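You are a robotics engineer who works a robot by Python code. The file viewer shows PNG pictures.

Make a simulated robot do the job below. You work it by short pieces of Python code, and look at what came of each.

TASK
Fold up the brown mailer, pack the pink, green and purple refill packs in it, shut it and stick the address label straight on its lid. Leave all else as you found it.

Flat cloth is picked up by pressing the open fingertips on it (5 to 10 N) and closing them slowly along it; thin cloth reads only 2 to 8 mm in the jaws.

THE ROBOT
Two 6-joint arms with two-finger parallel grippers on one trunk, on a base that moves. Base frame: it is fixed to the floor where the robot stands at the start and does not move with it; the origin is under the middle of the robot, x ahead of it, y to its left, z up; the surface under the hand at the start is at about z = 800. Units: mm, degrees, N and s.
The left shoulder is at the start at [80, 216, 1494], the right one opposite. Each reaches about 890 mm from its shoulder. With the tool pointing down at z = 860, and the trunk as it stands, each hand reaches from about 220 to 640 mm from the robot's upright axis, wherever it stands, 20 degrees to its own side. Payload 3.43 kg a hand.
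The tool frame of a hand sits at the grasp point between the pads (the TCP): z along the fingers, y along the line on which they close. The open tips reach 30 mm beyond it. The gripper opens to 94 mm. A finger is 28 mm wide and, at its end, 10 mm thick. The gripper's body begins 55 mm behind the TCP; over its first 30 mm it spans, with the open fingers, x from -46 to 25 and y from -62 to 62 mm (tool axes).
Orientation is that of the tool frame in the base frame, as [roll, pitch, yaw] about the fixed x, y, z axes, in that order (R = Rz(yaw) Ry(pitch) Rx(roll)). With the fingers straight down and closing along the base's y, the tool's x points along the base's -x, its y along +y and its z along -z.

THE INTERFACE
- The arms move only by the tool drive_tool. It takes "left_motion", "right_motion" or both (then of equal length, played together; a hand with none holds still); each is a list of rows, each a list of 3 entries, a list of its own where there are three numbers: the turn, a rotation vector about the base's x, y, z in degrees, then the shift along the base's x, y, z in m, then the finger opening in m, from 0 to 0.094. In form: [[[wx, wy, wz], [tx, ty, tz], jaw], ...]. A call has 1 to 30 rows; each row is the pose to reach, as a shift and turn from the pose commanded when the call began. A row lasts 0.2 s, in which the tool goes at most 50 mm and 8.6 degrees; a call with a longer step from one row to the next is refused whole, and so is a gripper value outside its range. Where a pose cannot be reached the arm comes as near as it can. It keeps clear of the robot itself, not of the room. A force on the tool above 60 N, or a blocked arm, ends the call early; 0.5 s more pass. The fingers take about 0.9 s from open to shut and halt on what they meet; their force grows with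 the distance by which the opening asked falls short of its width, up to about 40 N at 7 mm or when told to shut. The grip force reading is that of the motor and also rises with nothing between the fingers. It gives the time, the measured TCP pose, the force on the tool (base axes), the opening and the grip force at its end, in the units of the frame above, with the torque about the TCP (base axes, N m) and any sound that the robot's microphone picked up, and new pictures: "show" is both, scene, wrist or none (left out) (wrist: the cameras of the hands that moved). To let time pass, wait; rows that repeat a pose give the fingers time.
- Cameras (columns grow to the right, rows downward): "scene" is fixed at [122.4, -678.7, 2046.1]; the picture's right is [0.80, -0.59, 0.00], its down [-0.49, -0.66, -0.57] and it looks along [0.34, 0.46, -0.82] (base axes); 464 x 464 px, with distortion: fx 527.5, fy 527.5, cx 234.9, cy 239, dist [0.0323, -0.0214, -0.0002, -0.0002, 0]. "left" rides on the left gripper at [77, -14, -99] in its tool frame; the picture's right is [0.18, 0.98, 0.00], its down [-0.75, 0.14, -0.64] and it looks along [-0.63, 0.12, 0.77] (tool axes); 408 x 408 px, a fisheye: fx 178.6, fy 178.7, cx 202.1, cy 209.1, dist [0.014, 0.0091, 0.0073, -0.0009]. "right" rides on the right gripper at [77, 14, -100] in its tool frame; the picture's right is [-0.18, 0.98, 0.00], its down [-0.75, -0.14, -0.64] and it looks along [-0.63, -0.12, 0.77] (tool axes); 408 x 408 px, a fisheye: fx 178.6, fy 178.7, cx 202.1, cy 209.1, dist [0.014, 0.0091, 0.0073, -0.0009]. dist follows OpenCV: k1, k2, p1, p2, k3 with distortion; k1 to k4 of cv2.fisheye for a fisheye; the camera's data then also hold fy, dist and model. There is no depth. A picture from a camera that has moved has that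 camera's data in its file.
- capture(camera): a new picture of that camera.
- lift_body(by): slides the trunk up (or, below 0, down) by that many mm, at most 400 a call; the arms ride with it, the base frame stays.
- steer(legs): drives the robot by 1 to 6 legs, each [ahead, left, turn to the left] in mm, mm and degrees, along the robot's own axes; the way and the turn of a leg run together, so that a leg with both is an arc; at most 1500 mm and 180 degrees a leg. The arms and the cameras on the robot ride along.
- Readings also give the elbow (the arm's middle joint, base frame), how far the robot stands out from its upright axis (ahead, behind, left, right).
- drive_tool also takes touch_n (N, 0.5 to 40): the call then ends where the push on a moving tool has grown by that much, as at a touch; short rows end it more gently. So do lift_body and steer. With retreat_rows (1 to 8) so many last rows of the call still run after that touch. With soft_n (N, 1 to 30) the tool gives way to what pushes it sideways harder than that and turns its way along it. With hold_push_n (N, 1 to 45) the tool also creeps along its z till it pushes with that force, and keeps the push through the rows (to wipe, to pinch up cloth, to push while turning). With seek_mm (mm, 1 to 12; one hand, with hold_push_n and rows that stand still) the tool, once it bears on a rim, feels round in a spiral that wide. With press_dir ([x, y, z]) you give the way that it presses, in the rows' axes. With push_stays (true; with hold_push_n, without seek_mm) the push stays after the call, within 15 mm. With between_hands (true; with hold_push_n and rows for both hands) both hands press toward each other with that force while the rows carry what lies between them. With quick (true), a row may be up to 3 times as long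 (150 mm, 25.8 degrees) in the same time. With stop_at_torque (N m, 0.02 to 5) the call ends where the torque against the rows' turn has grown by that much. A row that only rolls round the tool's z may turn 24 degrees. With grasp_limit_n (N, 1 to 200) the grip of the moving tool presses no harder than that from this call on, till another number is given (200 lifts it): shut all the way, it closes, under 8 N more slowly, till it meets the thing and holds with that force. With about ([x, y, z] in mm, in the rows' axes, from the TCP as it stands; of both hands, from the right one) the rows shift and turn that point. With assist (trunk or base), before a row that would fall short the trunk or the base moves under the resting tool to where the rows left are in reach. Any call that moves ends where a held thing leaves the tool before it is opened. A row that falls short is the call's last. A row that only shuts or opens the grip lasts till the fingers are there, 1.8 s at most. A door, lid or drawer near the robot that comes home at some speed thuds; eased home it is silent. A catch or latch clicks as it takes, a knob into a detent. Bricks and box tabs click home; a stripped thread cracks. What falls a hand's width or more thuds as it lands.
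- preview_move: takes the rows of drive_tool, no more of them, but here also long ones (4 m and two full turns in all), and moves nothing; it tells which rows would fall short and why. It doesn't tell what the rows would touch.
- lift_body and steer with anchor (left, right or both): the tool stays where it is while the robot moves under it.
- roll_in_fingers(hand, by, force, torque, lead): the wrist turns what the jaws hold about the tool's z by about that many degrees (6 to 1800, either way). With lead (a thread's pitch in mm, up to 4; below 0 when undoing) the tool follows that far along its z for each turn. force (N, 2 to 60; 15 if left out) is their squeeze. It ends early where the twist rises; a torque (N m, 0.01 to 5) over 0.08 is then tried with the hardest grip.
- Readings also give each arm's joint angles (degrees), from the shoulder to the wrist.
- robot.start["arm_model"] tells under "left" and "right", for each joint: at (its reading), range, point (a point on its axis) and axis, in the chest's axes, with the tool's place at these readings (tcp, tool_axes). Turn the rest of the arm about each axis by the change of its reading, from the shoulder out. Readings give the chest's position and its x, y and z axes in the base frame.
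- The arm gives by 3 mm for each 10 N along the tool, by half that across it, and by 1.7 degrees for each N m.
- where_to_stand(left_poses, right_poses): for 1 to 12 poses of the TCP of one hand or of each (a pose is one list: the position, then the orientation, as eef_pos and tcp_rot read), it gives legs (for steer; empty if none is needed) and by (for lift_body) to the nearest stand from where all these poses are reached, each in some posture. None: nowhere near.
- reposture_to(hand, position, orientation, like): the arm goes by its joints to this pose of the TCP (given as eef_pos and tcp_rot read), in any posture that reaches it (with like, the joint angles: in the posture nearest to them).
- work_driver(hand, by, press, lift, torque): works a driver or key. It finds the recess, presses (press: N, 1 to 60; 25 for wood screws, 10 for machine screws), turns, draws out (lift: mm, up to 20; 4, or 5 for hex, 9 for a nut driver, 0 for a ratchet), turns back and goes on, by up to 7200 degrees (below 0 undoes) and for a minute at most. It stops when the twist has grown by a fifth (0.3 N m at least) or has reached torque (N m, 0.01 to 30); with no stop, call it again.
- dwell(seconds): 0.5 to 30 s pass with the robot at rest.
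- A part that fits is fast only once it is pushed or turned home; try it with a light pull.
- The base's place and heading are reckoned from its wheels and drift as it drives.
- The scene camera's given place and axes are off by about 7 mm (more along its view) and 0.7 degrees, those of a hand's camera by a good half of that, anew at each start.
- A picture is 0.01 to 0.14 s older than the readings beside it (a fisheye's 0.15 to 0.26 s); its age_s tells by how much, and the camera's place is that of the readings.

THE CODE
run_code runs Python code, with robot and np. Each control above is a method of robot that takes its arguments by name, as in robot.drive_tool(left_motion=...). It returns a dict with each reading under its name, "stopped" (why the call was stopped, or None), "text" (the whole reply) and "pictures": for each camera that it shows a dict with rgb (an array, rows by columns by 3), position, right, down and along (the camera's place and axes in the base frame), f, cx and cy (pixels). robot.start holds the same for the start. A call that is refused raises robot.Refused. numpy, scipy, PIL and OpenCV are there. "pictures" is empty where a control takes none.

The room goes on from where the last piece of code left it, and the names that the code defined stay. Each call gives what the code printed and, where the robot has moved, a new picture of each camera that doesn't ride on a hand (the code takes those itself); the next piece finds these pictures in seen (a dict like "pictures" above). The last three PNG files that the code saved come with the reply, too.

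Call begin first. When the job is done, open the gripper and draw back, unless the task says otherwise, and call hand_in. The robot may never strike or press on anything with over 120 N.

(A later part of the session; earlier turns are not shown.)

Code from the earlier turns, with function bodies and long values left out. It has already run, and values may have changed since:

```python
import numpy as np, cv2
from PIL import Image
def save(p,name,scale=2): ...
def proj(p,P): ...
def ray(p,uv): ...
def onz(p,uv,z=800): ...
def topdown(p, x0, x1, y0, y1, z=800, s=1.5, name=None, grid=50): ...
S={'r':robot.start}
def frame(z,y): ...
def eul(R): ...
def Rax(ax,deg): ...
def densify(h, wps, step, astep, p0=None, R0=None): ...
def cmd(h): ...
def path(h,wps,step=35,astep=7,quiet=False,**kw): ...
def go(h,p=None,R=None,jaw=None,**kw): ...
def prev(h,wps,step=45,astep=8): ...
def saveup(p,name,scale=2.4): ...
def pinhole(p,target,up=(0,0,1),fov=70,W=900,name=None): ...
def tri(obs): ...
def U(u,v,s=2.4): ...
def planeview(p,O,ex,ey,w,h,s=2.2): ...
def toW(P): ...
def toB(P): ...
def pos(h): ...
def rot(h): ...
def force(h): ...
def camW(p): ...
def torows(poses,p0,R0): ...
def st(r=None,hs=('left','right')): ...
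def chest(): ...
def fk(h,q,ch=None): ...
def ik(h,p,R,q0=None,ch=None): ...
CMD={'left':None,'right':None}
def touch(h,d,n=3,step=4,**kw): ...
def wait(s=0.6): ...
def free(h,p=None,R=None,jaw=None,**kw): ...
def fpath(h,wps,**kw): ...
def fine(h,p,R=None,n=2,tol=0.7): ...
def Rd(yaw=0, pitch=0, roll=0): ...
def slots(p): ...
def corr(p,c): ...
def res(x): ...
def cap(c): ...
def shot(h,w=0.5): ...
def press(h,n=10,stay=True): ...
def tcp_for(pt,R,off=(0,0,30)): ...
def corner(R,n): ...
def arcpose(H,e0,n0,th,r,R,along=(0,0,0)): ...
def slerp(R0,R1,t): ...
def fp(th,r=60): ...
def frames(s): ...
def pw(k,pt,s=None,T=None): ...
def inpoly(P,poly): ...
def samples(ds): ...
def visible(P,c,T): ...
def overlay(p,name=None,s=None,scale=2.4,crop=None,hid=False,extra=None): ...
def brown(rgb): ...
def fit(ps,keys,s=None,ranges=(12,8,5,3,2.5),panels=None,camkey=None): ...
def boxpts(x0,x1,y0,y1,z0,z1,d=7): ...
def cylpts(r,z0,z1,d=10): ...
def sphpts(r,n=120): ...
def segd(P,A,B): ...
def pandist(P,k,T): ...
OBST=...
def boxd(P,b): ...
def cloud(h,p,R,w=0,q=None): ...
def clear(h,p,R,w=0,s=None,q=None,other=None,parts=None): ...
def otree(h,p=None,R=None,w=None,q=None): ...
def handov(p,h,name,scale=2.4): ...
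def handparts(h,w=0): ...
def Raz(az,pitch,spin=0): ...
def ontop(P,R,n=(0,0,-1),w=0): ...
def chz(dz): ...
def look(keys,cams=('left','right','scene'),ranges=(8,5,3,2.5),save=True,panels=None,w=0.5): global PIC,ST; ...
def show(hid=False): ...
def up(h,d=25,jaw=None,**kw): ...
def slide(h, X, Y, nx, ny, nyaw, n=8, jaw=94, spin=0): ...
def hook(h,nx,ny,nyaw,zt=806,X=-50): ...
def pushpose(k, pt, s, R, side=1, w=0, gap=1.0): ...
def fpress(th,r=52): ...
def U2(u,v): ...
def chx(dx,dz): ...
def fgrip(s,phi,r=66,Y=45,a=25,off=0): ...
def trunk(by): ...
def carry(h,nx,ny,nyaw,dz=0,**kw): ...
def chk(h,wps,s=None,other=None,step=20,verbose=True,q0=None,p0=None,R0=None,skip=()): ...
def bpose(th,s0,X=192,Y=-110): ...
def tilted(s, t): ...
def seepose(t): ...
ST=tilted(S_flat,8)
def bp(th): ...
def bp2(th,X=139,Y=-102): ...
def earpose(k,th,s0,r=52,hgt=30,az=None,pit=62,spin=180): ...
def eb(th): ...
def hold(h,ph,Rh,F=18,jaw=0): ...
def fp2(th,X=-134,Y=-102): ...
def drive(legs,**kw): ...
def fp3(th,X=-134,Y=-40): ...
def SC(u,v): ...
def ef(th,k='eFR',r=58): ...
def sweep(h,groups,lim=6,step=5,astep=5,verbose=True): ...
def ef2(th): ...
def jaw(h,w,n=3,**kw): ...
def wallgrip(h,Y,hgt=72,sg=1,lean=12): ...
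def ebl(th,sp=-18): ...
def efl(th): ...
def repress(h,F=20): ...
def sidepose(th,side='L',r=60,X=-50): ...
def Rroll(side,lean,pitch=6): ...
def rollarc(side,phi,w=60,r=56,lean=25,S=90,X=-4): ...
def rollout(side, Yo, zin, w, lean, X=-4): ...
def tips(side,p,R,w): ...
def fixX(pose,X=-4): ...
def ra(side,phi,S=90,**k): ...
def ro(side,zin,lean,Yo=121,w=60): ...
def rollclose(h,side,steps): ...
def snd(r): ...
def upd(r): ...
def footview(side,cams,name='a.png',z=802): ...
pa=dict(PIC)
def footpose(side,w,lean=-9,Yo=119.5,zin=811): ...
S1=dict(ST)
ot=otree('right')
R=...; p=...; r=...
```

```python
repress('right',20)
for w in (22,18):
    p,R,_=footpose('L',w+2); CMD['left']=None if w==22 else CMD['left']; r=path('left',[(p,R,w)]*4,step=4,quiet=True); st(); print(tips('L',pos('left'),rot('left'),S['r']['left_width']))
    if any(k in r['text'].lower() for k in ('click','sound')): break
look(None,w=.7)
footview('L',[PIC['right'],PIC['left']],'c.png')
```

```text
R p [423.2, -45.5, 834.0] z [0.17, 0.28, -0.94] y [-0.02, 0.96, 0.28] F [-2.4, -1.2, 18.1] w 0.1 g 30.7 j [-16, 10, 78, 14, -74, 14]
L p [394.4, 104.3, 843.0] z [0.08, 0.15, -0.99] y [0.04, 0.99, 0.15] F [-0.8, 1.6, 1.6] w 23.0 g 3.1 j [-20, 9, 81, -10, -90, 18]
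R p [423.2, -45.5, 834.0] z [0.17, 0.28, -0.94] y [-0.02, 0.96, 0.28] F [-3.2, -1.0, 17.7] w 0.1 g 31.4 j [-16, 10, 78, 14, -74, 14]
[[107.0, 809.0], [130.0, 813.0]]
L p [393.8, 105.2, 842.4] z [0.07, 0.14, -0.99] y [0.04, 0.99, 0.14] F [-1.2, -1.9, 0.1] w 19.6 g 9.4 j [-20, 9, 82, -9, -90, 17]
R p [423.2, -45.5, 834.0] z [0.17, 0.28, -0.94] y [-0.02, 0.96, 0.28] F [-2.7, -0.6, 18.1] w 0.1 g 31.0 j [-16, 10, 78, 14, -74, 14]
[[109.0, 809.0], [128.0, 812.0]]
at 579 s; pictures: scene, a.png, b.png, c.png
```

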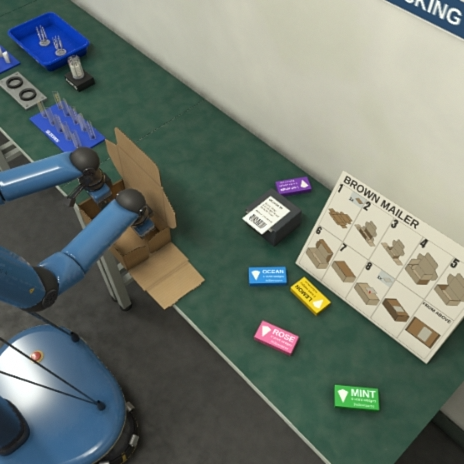

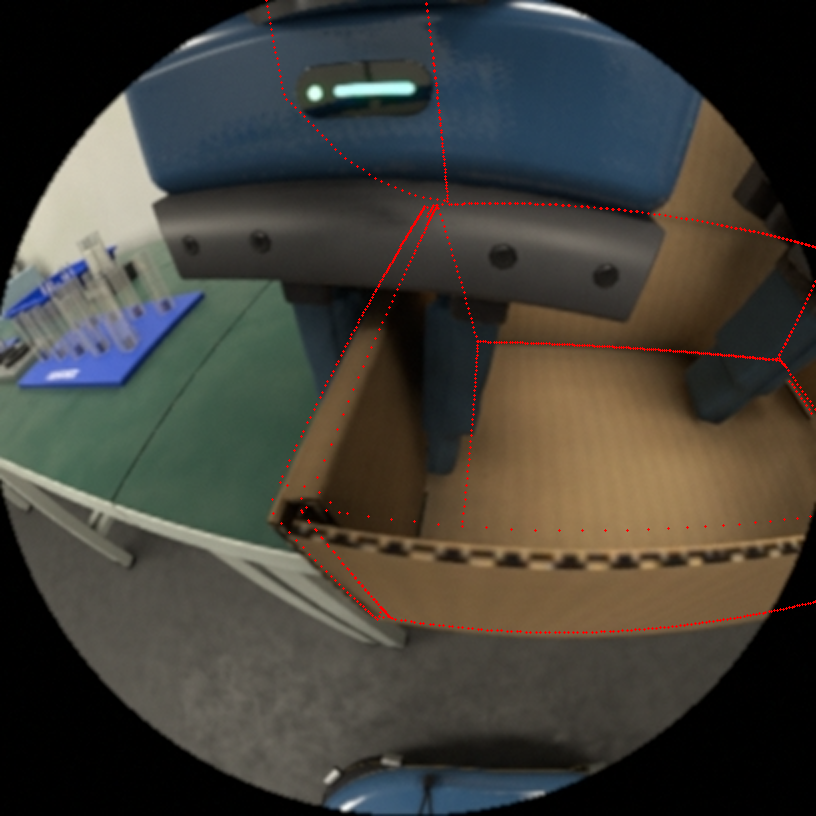

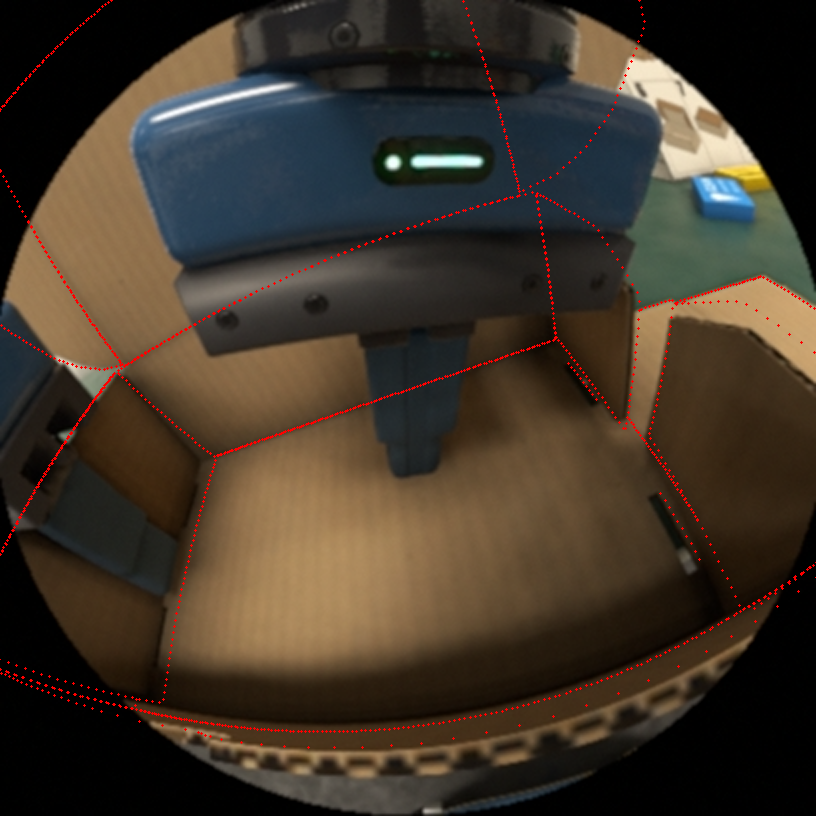

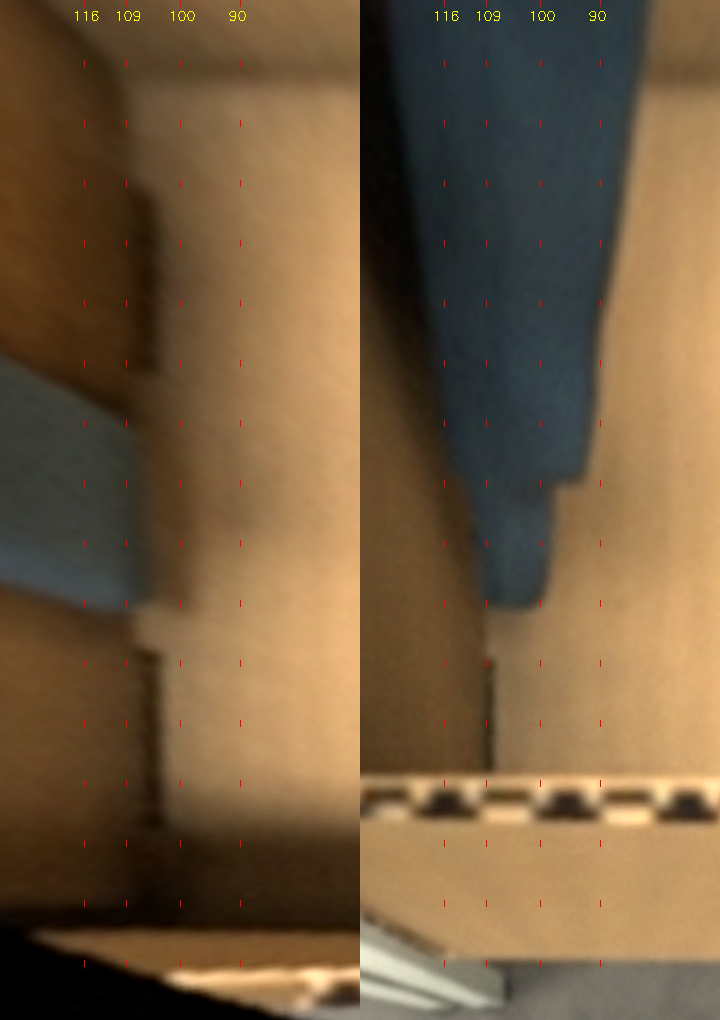

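```python
p,R,_=footpose('L',19); r=path('left',[(p,R,14)]*4,step=4,quiet=True); st(); print(tips('L',pos('left'),rot('left'),S['r']['left_width'])); print([k for k in r.keys() if not k.startswith(('left','right'))])
pa={c:cap(c) for c in ('left','right')}
r=path('left',[(p+[0,-3,2],R,44)]*4,step=4,quiet=True); st()
look(None,w=.7)
footview('L',[pa['right'],PIC['right'],PIC['left']],'c.png')
```

```text
L p [394.0, 105.2, 842.4] z [0.07, 0.11, -0.99] y [0.04, 0.99, 0.11] F [-0.3, -2.7, 2.9] w 17.9 g 23.1 j [-19, 9, 82, -7, -89, 16]
R p [423.3, -45.6, 834.0] z [0.17, 0.28, -0.94] y [-0.02, 0.96, 0.28] F [-2.9, -0.1, 18.0] w 0.1 g 30.8 j [-16, 10, 78, 14, -74, 14]
[[109.0, 809.0], [127.0, 811.0]]
['stopped', 'text', 'clock', 'trunk travel left (down, up)', 'robot x, y, heading', 'stands out', 'chest position', 'chest axes', 'pictures']
L p [394.0, 104.6, 842.7] z [0.07, 0.16, -0.99] y [0.04, 0.99, 0.16] F [-0.3, -0.3, 0.2] w 43.8 g 0.1 j [-20, 10, 81, -10, -90, 18]
R p [423.5, -45.5, 834.0] z [0.17, 0.28, -0.94] y [-0.02, 0.96, 0.28] F [-3.2, -1.0, 17.3] w 0.1 g 30.9 j [-16, 10, 78, 14, -74, 14]
at 582 s; pictures: scene, a.png, b.png, c.png
```

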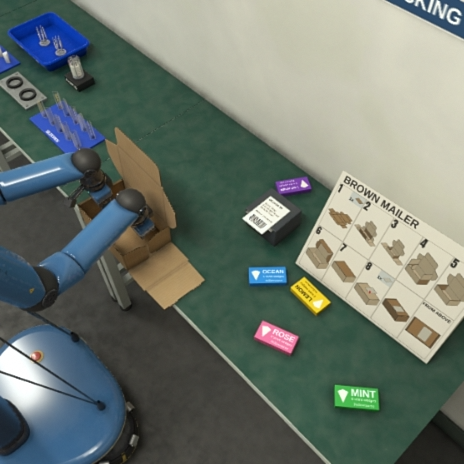

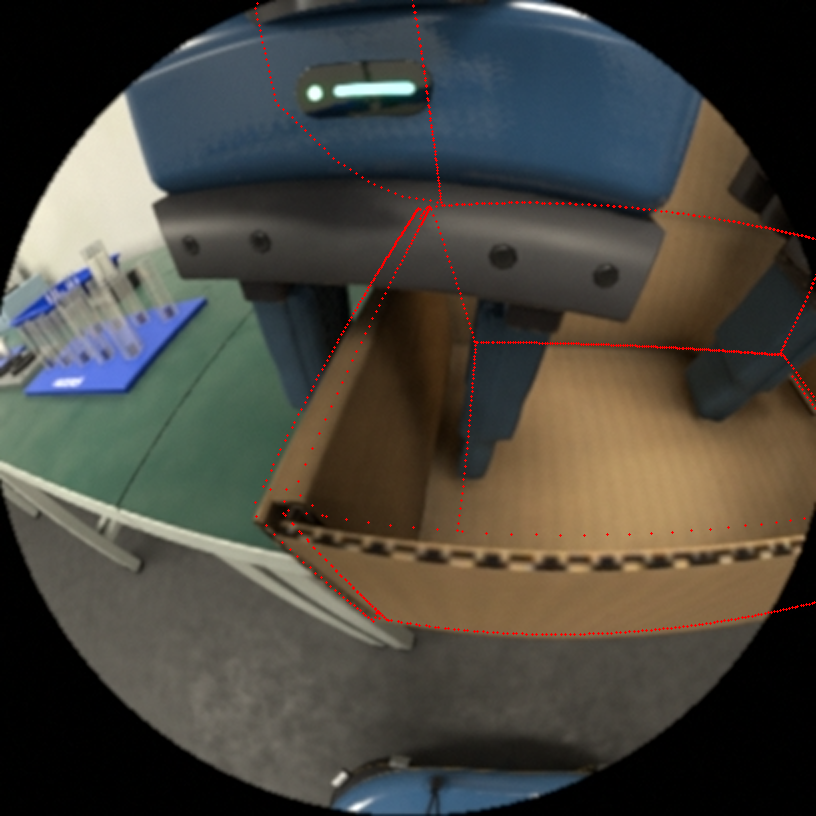

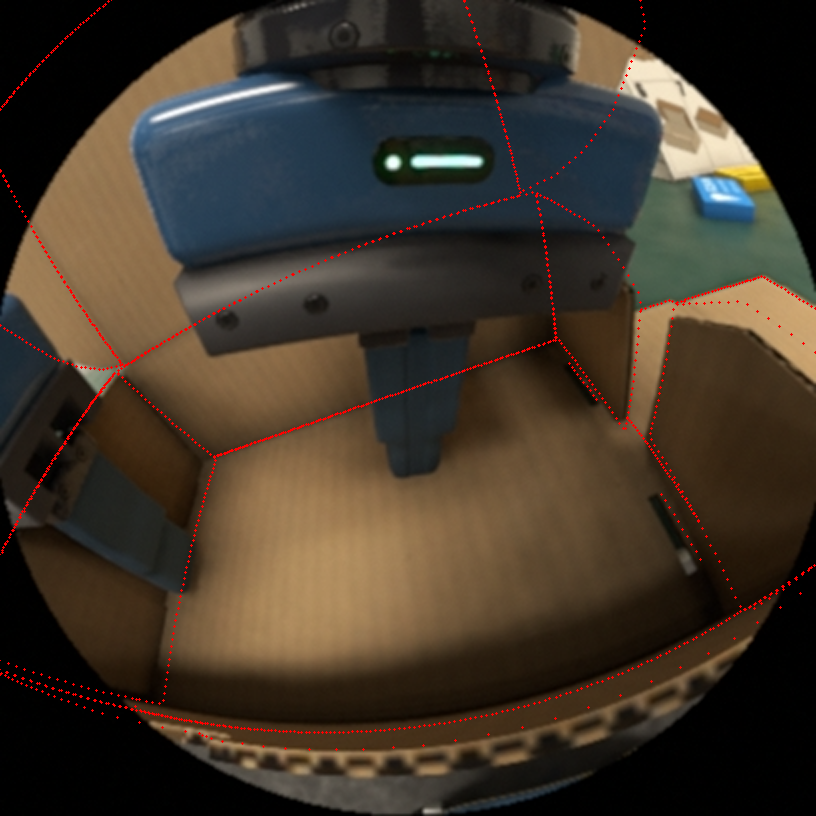

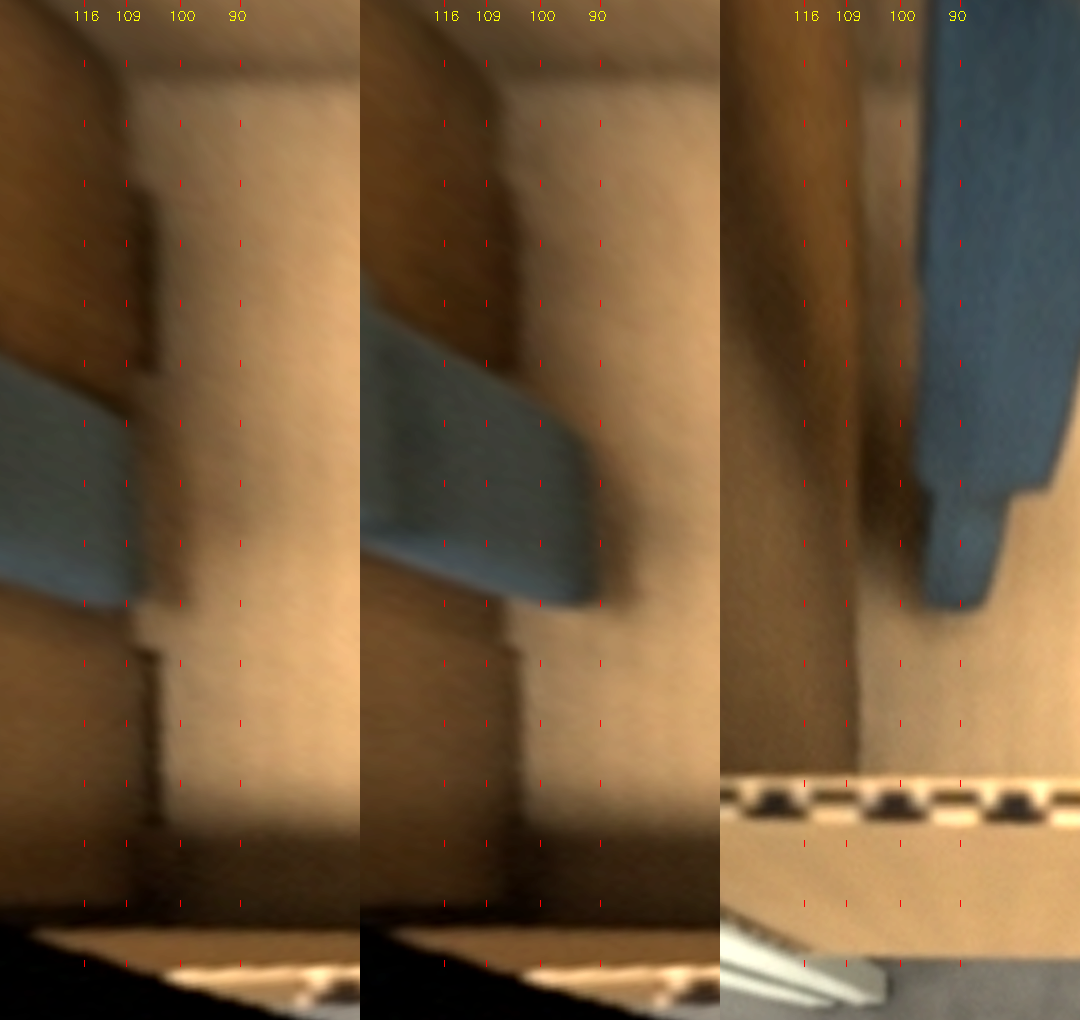

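```python
ST.update(SL=90,rL=90,IL=89,eBL=90,eFL=90)
fpath('left',[(pos('left')+[0,-8,45],Rroll('L',0,4),44),(pos('left')+[-5,-5,90],Rroll('L',0,6),44),([370,170,950],Raz(-30,20,0),0)],step=10,quiet=True)
fpath('right',[(pos('right')+[0,0,40],None,0),(pos('right')+[-10,-10,100],None,0),([400,-60,935],Raz(75,30,0),0)],step=15,quiet=True)
look(['x','y','yaw','B','lid','F','WR','eBR','eFR'],save=False)
pinhole(PIC['right'],pw('base',(0,108,15)),fov=45,name='a.png')
overlay(PIC['left'],'b.png',scale=2);overlay(PIC['scene'],'c.png',scale=4,crop=(50,90,300,320)); st()
```

```text
{'x': 396.9, 'y': -7.6, 'yaw': -1.9, 'B': 86.0, 'lid': 2.4, 'F': 90.6, 'WR': 11.8, 'eBR': 90.4, 'eFR': 82.8} n 2150 med 0.45
L p [371.1, 170.4, 948.3] z [0.3, -0.17, -0.94] y [0.5, 0.87, -0.0] F [0.6, 0.2, 1.0] w 0.0 g 31.6 j [-2, -4, 115, 10, -93, -26]
R p [400.4, -60.6, 926.2] z [0.13, 0.49, -0.86] y [-0.97, 0.26, 0.0] F [-0.6, -0.2, -0.7] w 0.1 g 31.0 j [-8, 5, 98, 28, -90, -64]
at 590 s; pictures: scene, a.png, b.png, c.png
```

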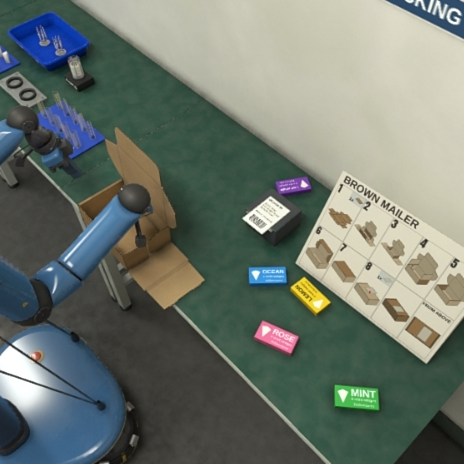

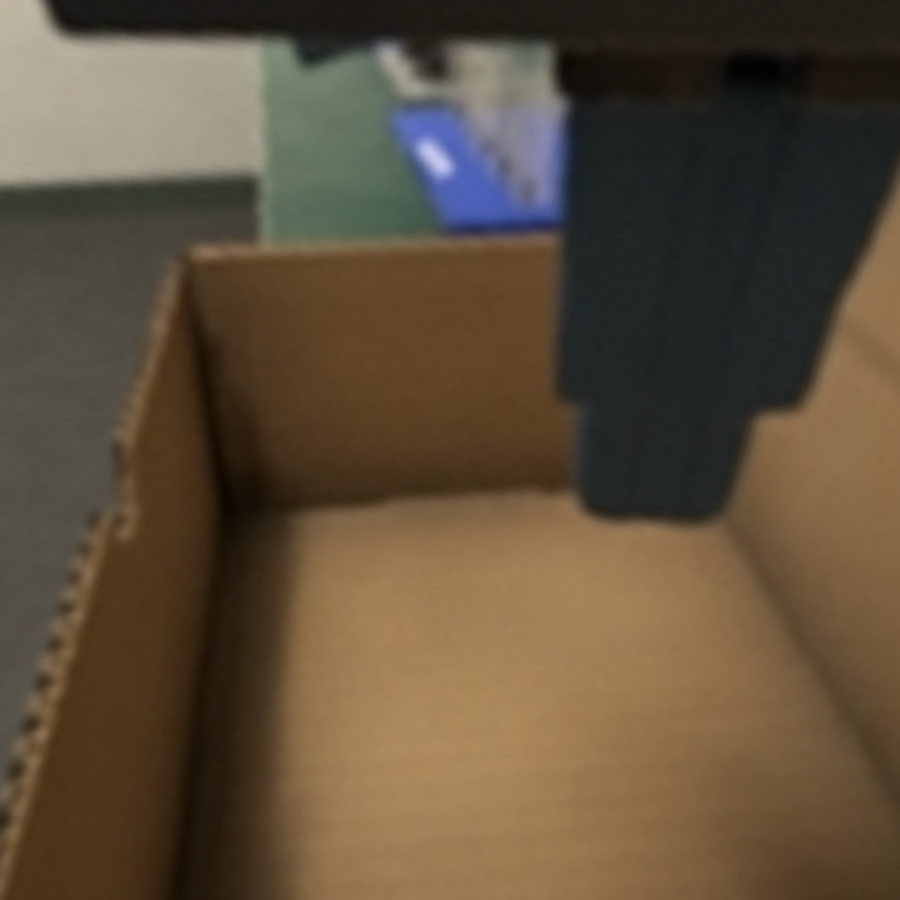

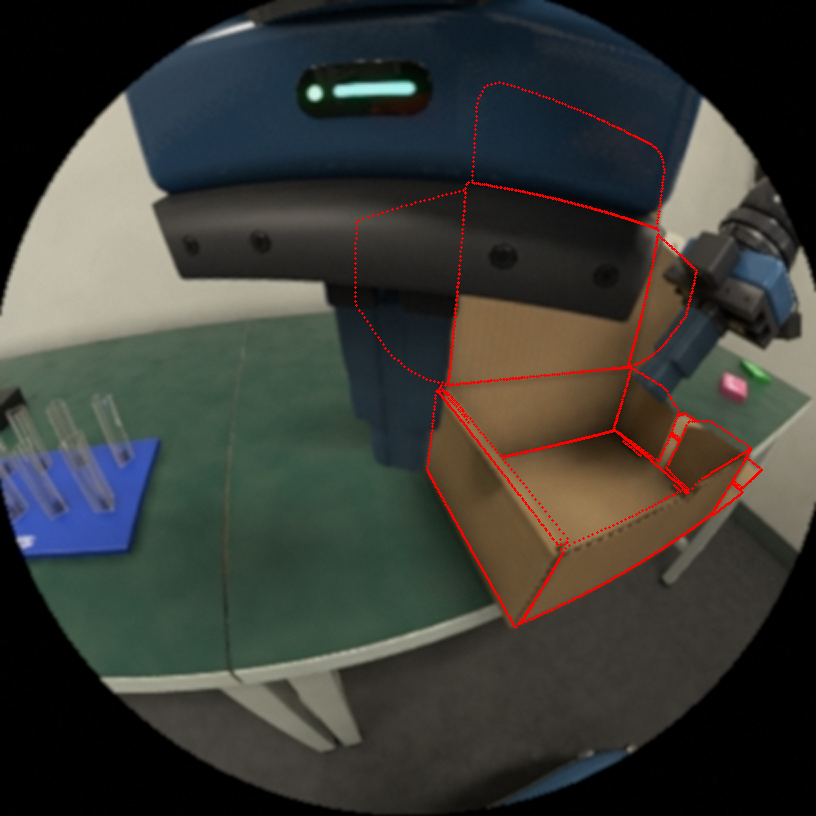

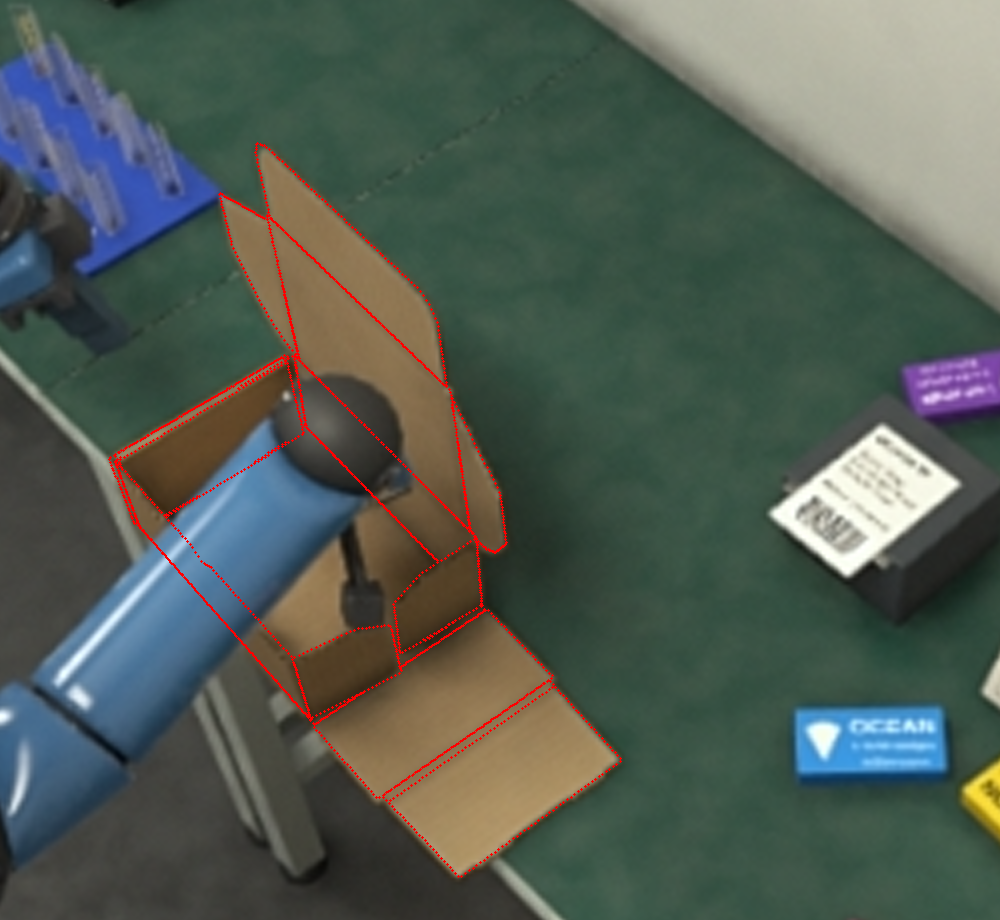

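```python
RhL=Raz(-60+ST['yaw'],18,-60); phL=ontop(pw('base',(18,34))+[0,0,1],RhL)
Rw=Raz(5,50,0); pw0=pushpose('WR',(238,-156),ST,Rw,-1)
wp=[([380,-150,960],Raz(40,35,0),0),(pw0+[-20,0,0],Rw,0)]
chk('right',wp); print(prev('right',wp+[(pw0+[70,0,-10],Rw,0)]))
fpath('right',wp,step=15,quiet=True)
wp=[(phL+[-10,10,115],RhL,0),(phL+[0,0,30],RhL,0)]
chk('left',wp,other=otree('right')); print(clear('left',phL,RhL))
fpath('left',wp,step=15,quiet=True); hold('left',phL,RhL,22)
CMD['right']=None
sweep('right',[[(pw0+[20,0,0],Rw,0)],[(pw0+[45,0,-3],Rw,0)],[(pw0+[65,0,-8],Rw,0)]],lim=5)
s=dict(ST,lid=-15,WR=-10); pk=[cap(c) for c in ('left','right','scene')]; s=fit(pk,['B','lid','WR'],s=s,ranges=(14,10,6,4,2.5))
go('right',pw0+[-25,0,0],step=10,quiet=True)
ST.update(lid=-3,WR=3)
look(['x','y','yaw','B','lid','F','WR'],ranges=(12,8,6,4,2.5),w=1)
```

```text
right ikerr 0.0 {'body': ('lid', 29), 'cam': ('F', 86), 'fing': ('WR', 20), 'arm': ('T', 102)} qmin [-10, -14, 102, -4, -88, -59] qmax [2, 2, 118, 27, -54, 5]
every row is in reach
left ikerr 0.0 {'body': ('lid', 16), 'cam': ('F', 53), 'fing': ('base', 31), 'arm': ('T', 50)} qmin [-19, -3, 83, 9, -96, -20] qmax [-4, 11, 114, 13, -81, 19]
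{'body': ('IL', 2), 'cam': ('F', 23), 'fing': ('base', 1)}
L p [424.8, 23.6, 833.2] z [0.15, -0.28, -0.95] y [0.05, 0.96, -0.27] F [-0.8, 0.9, 18.7] w 0.0 g 30.8 j [-18, 12, 75, 13, -74, 14]
R p [452.6, -158.4, 975.1] z [0.76, 0.07, -0.64] y [-0.09, 1.0, -0.0] F [-0.1, 0.0, 0.5] w 0.1 g 31.3 j [-8, -7, 111, -3, -55, 4]
R p [477.0, -157.9, 971.6] z [0.76, 0.07, -0.65] y [-0.09, 1.0, -0.0] F [-2.7, 1.1, -0.1] w 0.1 g 31.4 j [-8, -3, 107, -2, -54, 3]
R p [498.4, -158.6, 966.1] z [0.76, 0.07, -0.65] y [-0.09, 1.0, -0.0] F [-4.5, 0.7, -0.9] w 0.1 g 31.3 j [-7, 0, 102, -2, -53, 2]
{'B': 84.0, 'lid': -23.6, 'WR': -14.8} n 1460 med 0.47
{'x': 399.8, 'y': -9.5, 'yaw': -2.0, 'B': 85.9, 'lid': -7.4, 'F': 88.4, 'WR': -2.3} n 1658 med 0.4
at 617 s; pictures: scene, a.png, b.png, c.png
```

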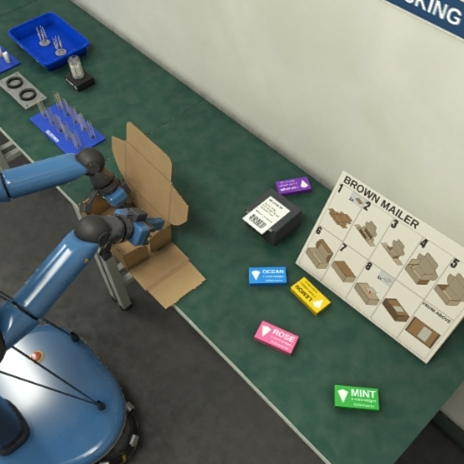

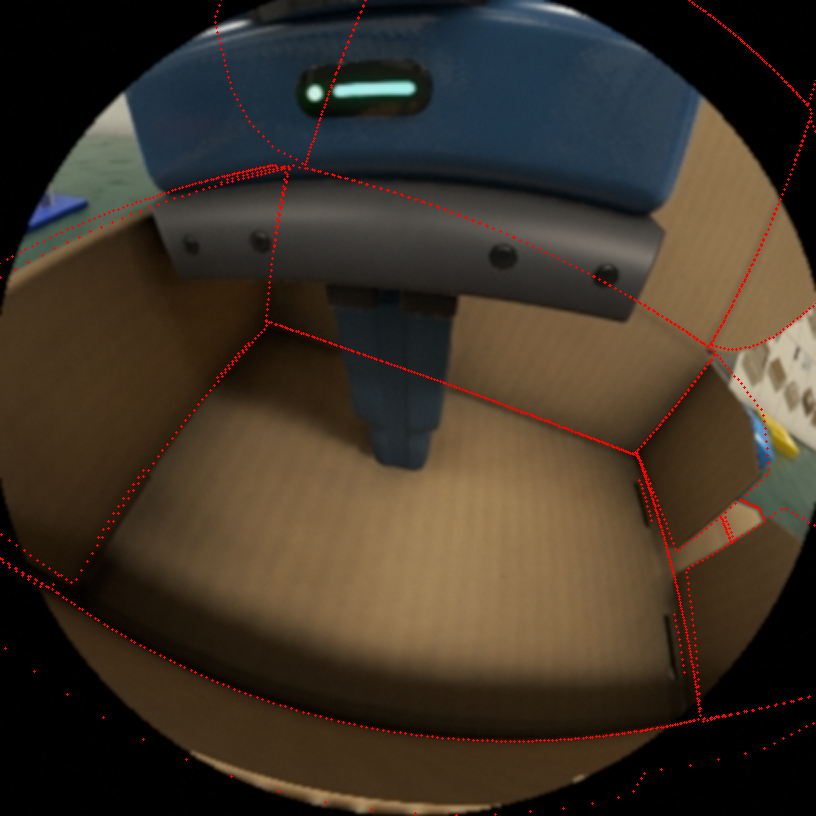

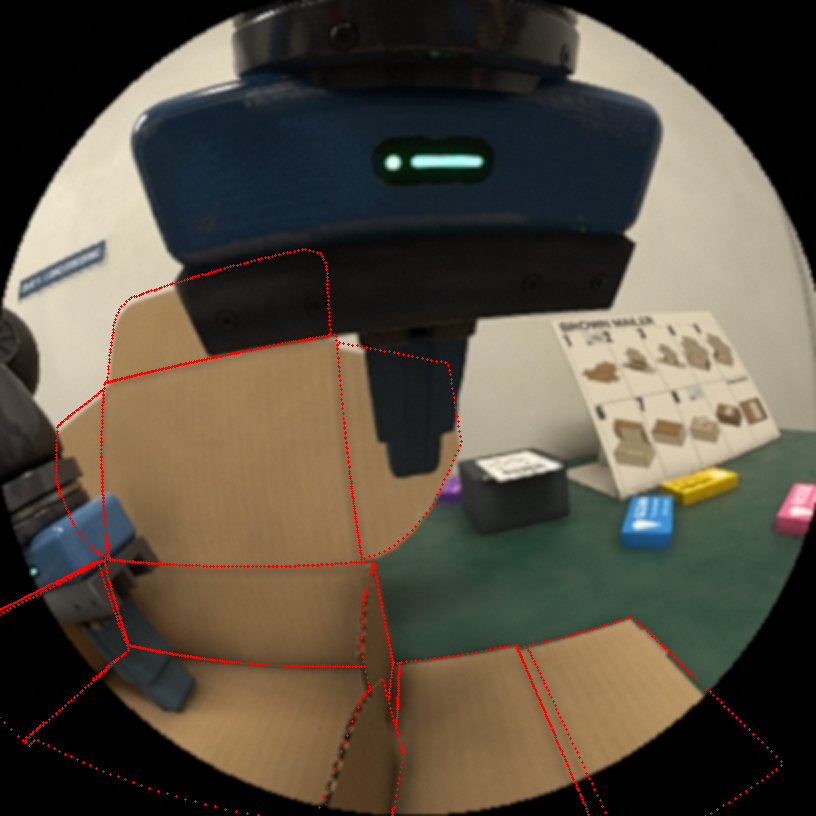

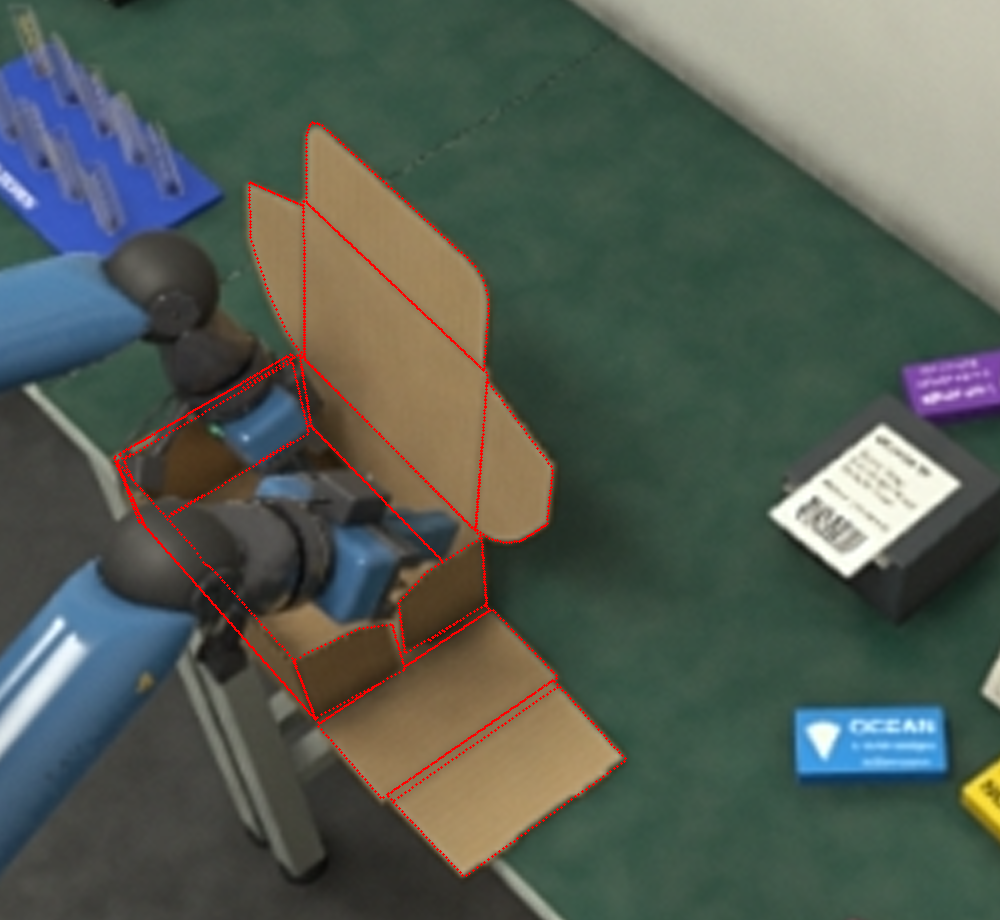

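```python
S1=dict(ST)
def sp_(t): return sidepose(t,'R',X=np.interp(t,[40,70],[-55,-48]))
p,R,_=sp_(-28); p[1]=sp_(0)[0][1]+5
wp=[([350,-190,965],Raz(20,45,0),0),([290,-200,920],Raz(20,50,0),0),([262,-195,860],R,0),(p+[-35,-3,0],R,0),(p,R,0)]
ot=otree('left'); chk('right',wp,other=ot); t=prev('right',wp+[sp_(t) for t in (0,25,40,60,90)]); print(t)
for th in (0,20,40,60,90): print(th,clear('right',*sp_(th)[:2],s=dict(S1,SR=th),other=ot),round(boxd(cloud('right',*sp_(th)[:2])['fing'],OBST['table']).min()))
if t.startswith('every'):
    fpath('right',wp[:4],step=20,quiet=True); free('right',p,R,0,step=8,touch_n=4)
    ok=sweep('right',[[sp_(t) for t in ths] for ths in ((-10,0,10),(20,30,40),(50,60,70),(80,87))],lim=8)
    ST.update(SR=86 if ok else 40)
    look(['x','y','yaw','B','lid','SR'],ranges=(8,6,4,2.5),w=.5); st()
```

```text
right ikerr 0.0 {'body': ('IR', 40), 'cam': ('F', 101), 'fing': ('table', 10), 'arm': ('IR', 158)} qmin [-6, -34, 79, 3, -62, -113] qmax [19, -16, 123, 94, -26, -4]
right hand would fall short: row 5, 6, 7 (row 5: the arm would meet the robot's body; short by 8.0 mm and 2.0 degrees; another posture of the arm reaches the last pose; with assist the robot looks for a place from which the rows are in reach)
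0 {'body': ('IR', 50), 'cam': ('IR', 115), 'fing': ('SR', 1)} 8
20 {'body': ('IR', 20), 'cam': ('IR', 109), 'fing': ('rR', 0)} 12
40 {'body': ('IR', 18), 'cam': ('IR', 110), 'fing': ('SR', 0)} 20
60 {'body': ('IR', 15), 'cam': ('IR', 110), 'fing': ('SR', 1)} 32
90 {'body': ('IR', 44), 'cam': ('table', 94), 'fing': ('SR', 1)} 43
at 617 s; pictures: scene
```

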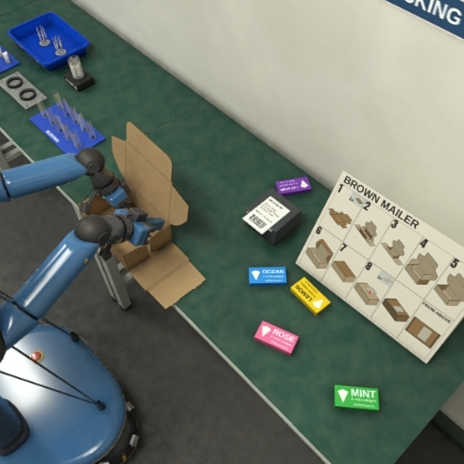

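```python
def sp_(th,r=60):
    s=dict(S1,SR=th); X=np.interp(th,[40,70],[-55,-48])
    R=Raz(np.interp(th,[0,40,90],[0,26,54])+s['yaw'],np.interp(th,[0,40,90],[60,60,50]),0)
    return (pushpose('SR',(X,-(116+r)),s,R),R,0)
p,R,_=sp_(-28); p[1]=sp_(0)[0][1]+5
wp=[([350,-185,965],Raz(0,48,0),0),([290,-190,920],Raz(-2,50,0),0),([265,-188,860],R,0),(p+[-33,0,0],R,0),(p,R,0)]
chk('right',wp+[sp_(t) for t in (0,25,40,60,90)],other=ot); t=prev('right',wp+[sp_(t) for t in (0,25,40,60,90)]); print(t)
for th in (0,20,40,60,90): print(th,clear('right',*sp_(th)[:2],s=dict(S1,SR=th),other=ot),round(boxd(cloud('right',*sp_(th)[:2])['fing'],OBST['table']).min()))
if t.startswith('every'):
    fpath('right',wp[:4],step=20,quiet=True); free('right',p,R,0,step=8,touch_n=4)
    ok=sweep('right',[[sp_(t) for t in ths] for ths in ((-10,0,10),(20,30,40),(50,60,70),(80,87))],lim=8)
    ST.update(SR=86 if ok else 40)
    look(['x','y','yaw','B','lid','SR'],ranges=(8,6,4,2.5),w=.5); st()
```

```text
right ikerr 0.0 {'body': ('F', 49), 'cam': ('IR', 77), 'fing': ('SR', 0), 'arm': ('eFR', 156)} qmin [-23, -35, 81, -93, -69, -82] qmax [18, -14, 124, 65, -6, 106]
right hand would fall short: row 12, 13, 14, 15, 16, 17 (row 12: the arm can't take that pose from this posture; short by 8.0 mm and 5.0 degrees; another posture of the arm reaches the last pose; with assist the robot looks for a place from which the rows are in reach)
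0 {'body': ('eFR', 49), 'cam': ('SR', 120), 'fing': ('SR', 0)} 10
20 {'body': ('IR', 42), 'cam': ('SR', 118), 'fing': ('IR', 0)} 17
40 {'body': ('IR', 27), 'cam': ('SR', 118), 'fing': ('SR', 0)} 23
60 {'body': ('IR', 18), 'cam': ('IR', 114), 'fing': ('SR', 0)} 33
90 {'body': ('IR', 42), 'cam': ('table', 102), 'fing': ('SR', 1)} 43
at 617 s; pictures: scene
```

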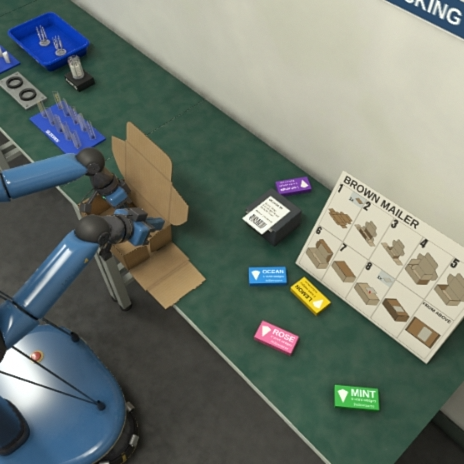

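```python
def mk(az0,pit0):
    def f(th,r=60):
        s=dict(S1,SR=th); X=np.interp(th,[40,70],[-55,-48])
        R=Raz(np.interp(th,[0,40,90],[az0,30,54])+s['yaw'],np.interp(th,[0,40,90],[pit0,58,50]),0)
        return (pushpose('SR',(X,-(116+r)),s,R),R,0)
    return f
for az0,pit0 in ((14,56),(12,52),(17,58),(10,48)):
    sp_=mk(az0,pit0); p,R,_=sp_(-30); p[1]=sp_(0)[0][1]+5
    wp=[([350,-185,965],Raz(5,48,0),0),([295,-190,915],Raz(8,48,0),0),([272,-190,860],R,0),(p+[-30,0,0],R,0),(p,R,0)]
    t=prev('right',wp+[sp_(t) for t in (0,25,40,60,90)]); print(az0,pit0,t)
    if t.startswith('every'): break
chk('right',wp,other=ot)
for th in (0,20,40,60,90): print(th,clear('right',*sp_(th)[:2],s=dict(S1,SR=th),other=ot),round(boxd(cloud('right',*sp_(th)[:2])['fing'],OBST['table']).min()))
```

```text
14 56 every row is in reach
right ikerr 0.0 {'body': ('IR', 44), 'cam': ('F', 95), 'fing': ('table', 10), 'arm': ('SR', 159)} qmin [-8, -34, 84, -3, -54, -80] qmax [5, -16, 124, 73, -12, 4]
0 {'body': ('IR', 59), 'cam': ('SR', 116), 'fing': ('SR', 0)} 9
20 {'body': ('IR', 29), 'cam': ('IR', 113), 'fing': ('IR', 0)} 15
40 {'body': ('IR', 20), 'cam': ('IR', 114), 'fing': ('SR', 0)} 22
60 {'body': ('IR', 15), 'cam': ('IR', 111), 'fing': ('SR', 0)} 33
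90 {'body': ('IR', 42), 'cam': ('table', 102), 'fing': ('SR', 1)} 43
at 617 s; pictures: scene
```

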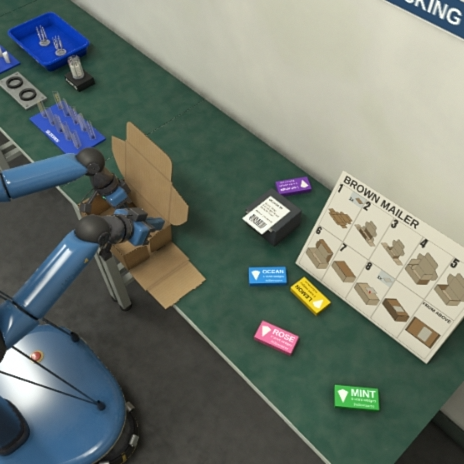

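```python
fpath('right',wp[:4],step=20); free('right',p,R,0,step=8,touch_n=4)
ok=sweep('right',[[sp_(t) for t in ths] for ths in ((-10,0,10),(20,30,40),(50,60,70),(80,87))],lim=8)
ST.update(SR=86 if ok else 40)
look(['x','y','yaw','B','lid','SR'],ranges=(8,6,4,2.5),w=.5); st()
```

```text
R p [274.3, -185.3, 779.2] z [0.81, 0.17, -0.56] y [-0.21, 0.98, 0.0] F [-0.2, -0.6, -0.2] w 0.1 g 31.5 j [2, -28, 86, 73, -12, -80]
R p [303.7, -184.1, 778.4] z [0.81, 0.17, -0.56] y [-0.2, 0.98, -0.0] F [0.9, 0.4, -0.5] w 0.1 g 31.4 j [1, -24, 84, 62, -12, -68]
R p [308.0, -198.8, 817.7] z [0.8, 0.23, -0.55] y [-0.28, 0.96, -0.01] F [-1.4, 0.7, -1.6] w 0.1 g 31.0 j [11, -26, 94, 58, -26, -71]
R p [314.7, -193.4, 845.6] z [0.75, 0.4, -0.53] y [-0.47, 0.88, -0.0] F [-1.5, -0.1, -2.1] w 0.1 g 31.2 j [19, -24, 97, 61, -45, -81]
R p [330.0, -175.1, 866.6] z [0.59, 0.54, -0.6] y [-0.68, 0.74, -0.01] F [-1.2, -1.4, -0.9] w 0.1 g 31.0 j [17, -19, 100, 52, -61, -78]
R p [335.3, -157.7, 872.3] z [0.49, 0.59, -0.64] y [-0.77, 0.64, -0.0] F [-0.0, -1.6, -0.6] w 0.1 g 31.0 j [14, -15, 100, 49, -68, -78]
{'x': 400.5, 'y': -8.6, 'yaw': -1.6, 'B': 86.5, 'lid': -8.1, 'SR': 86.9} n 1512 med 0.5
L p [426.0, 24.4, 832.5] z [0.15, -0.28, -0.95] y [0.05, 0.96, -0.28] F [0.7, 0.4, 17.7] w 0.0 g 31.1 j [-18, 12, 75, 13, -74, 14]
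R p [335.5, -157.7, 872.4] z [0.49, 0.59, -0.64] y [-0.77, 0.64, -0.0] F [-1.7, -1.8, -0.5] w 0.1 g 30.9 j [14, -15, 100, 49, -68, -78]
at 633 s; pictures: scene, a.png, b.png, c.png
```

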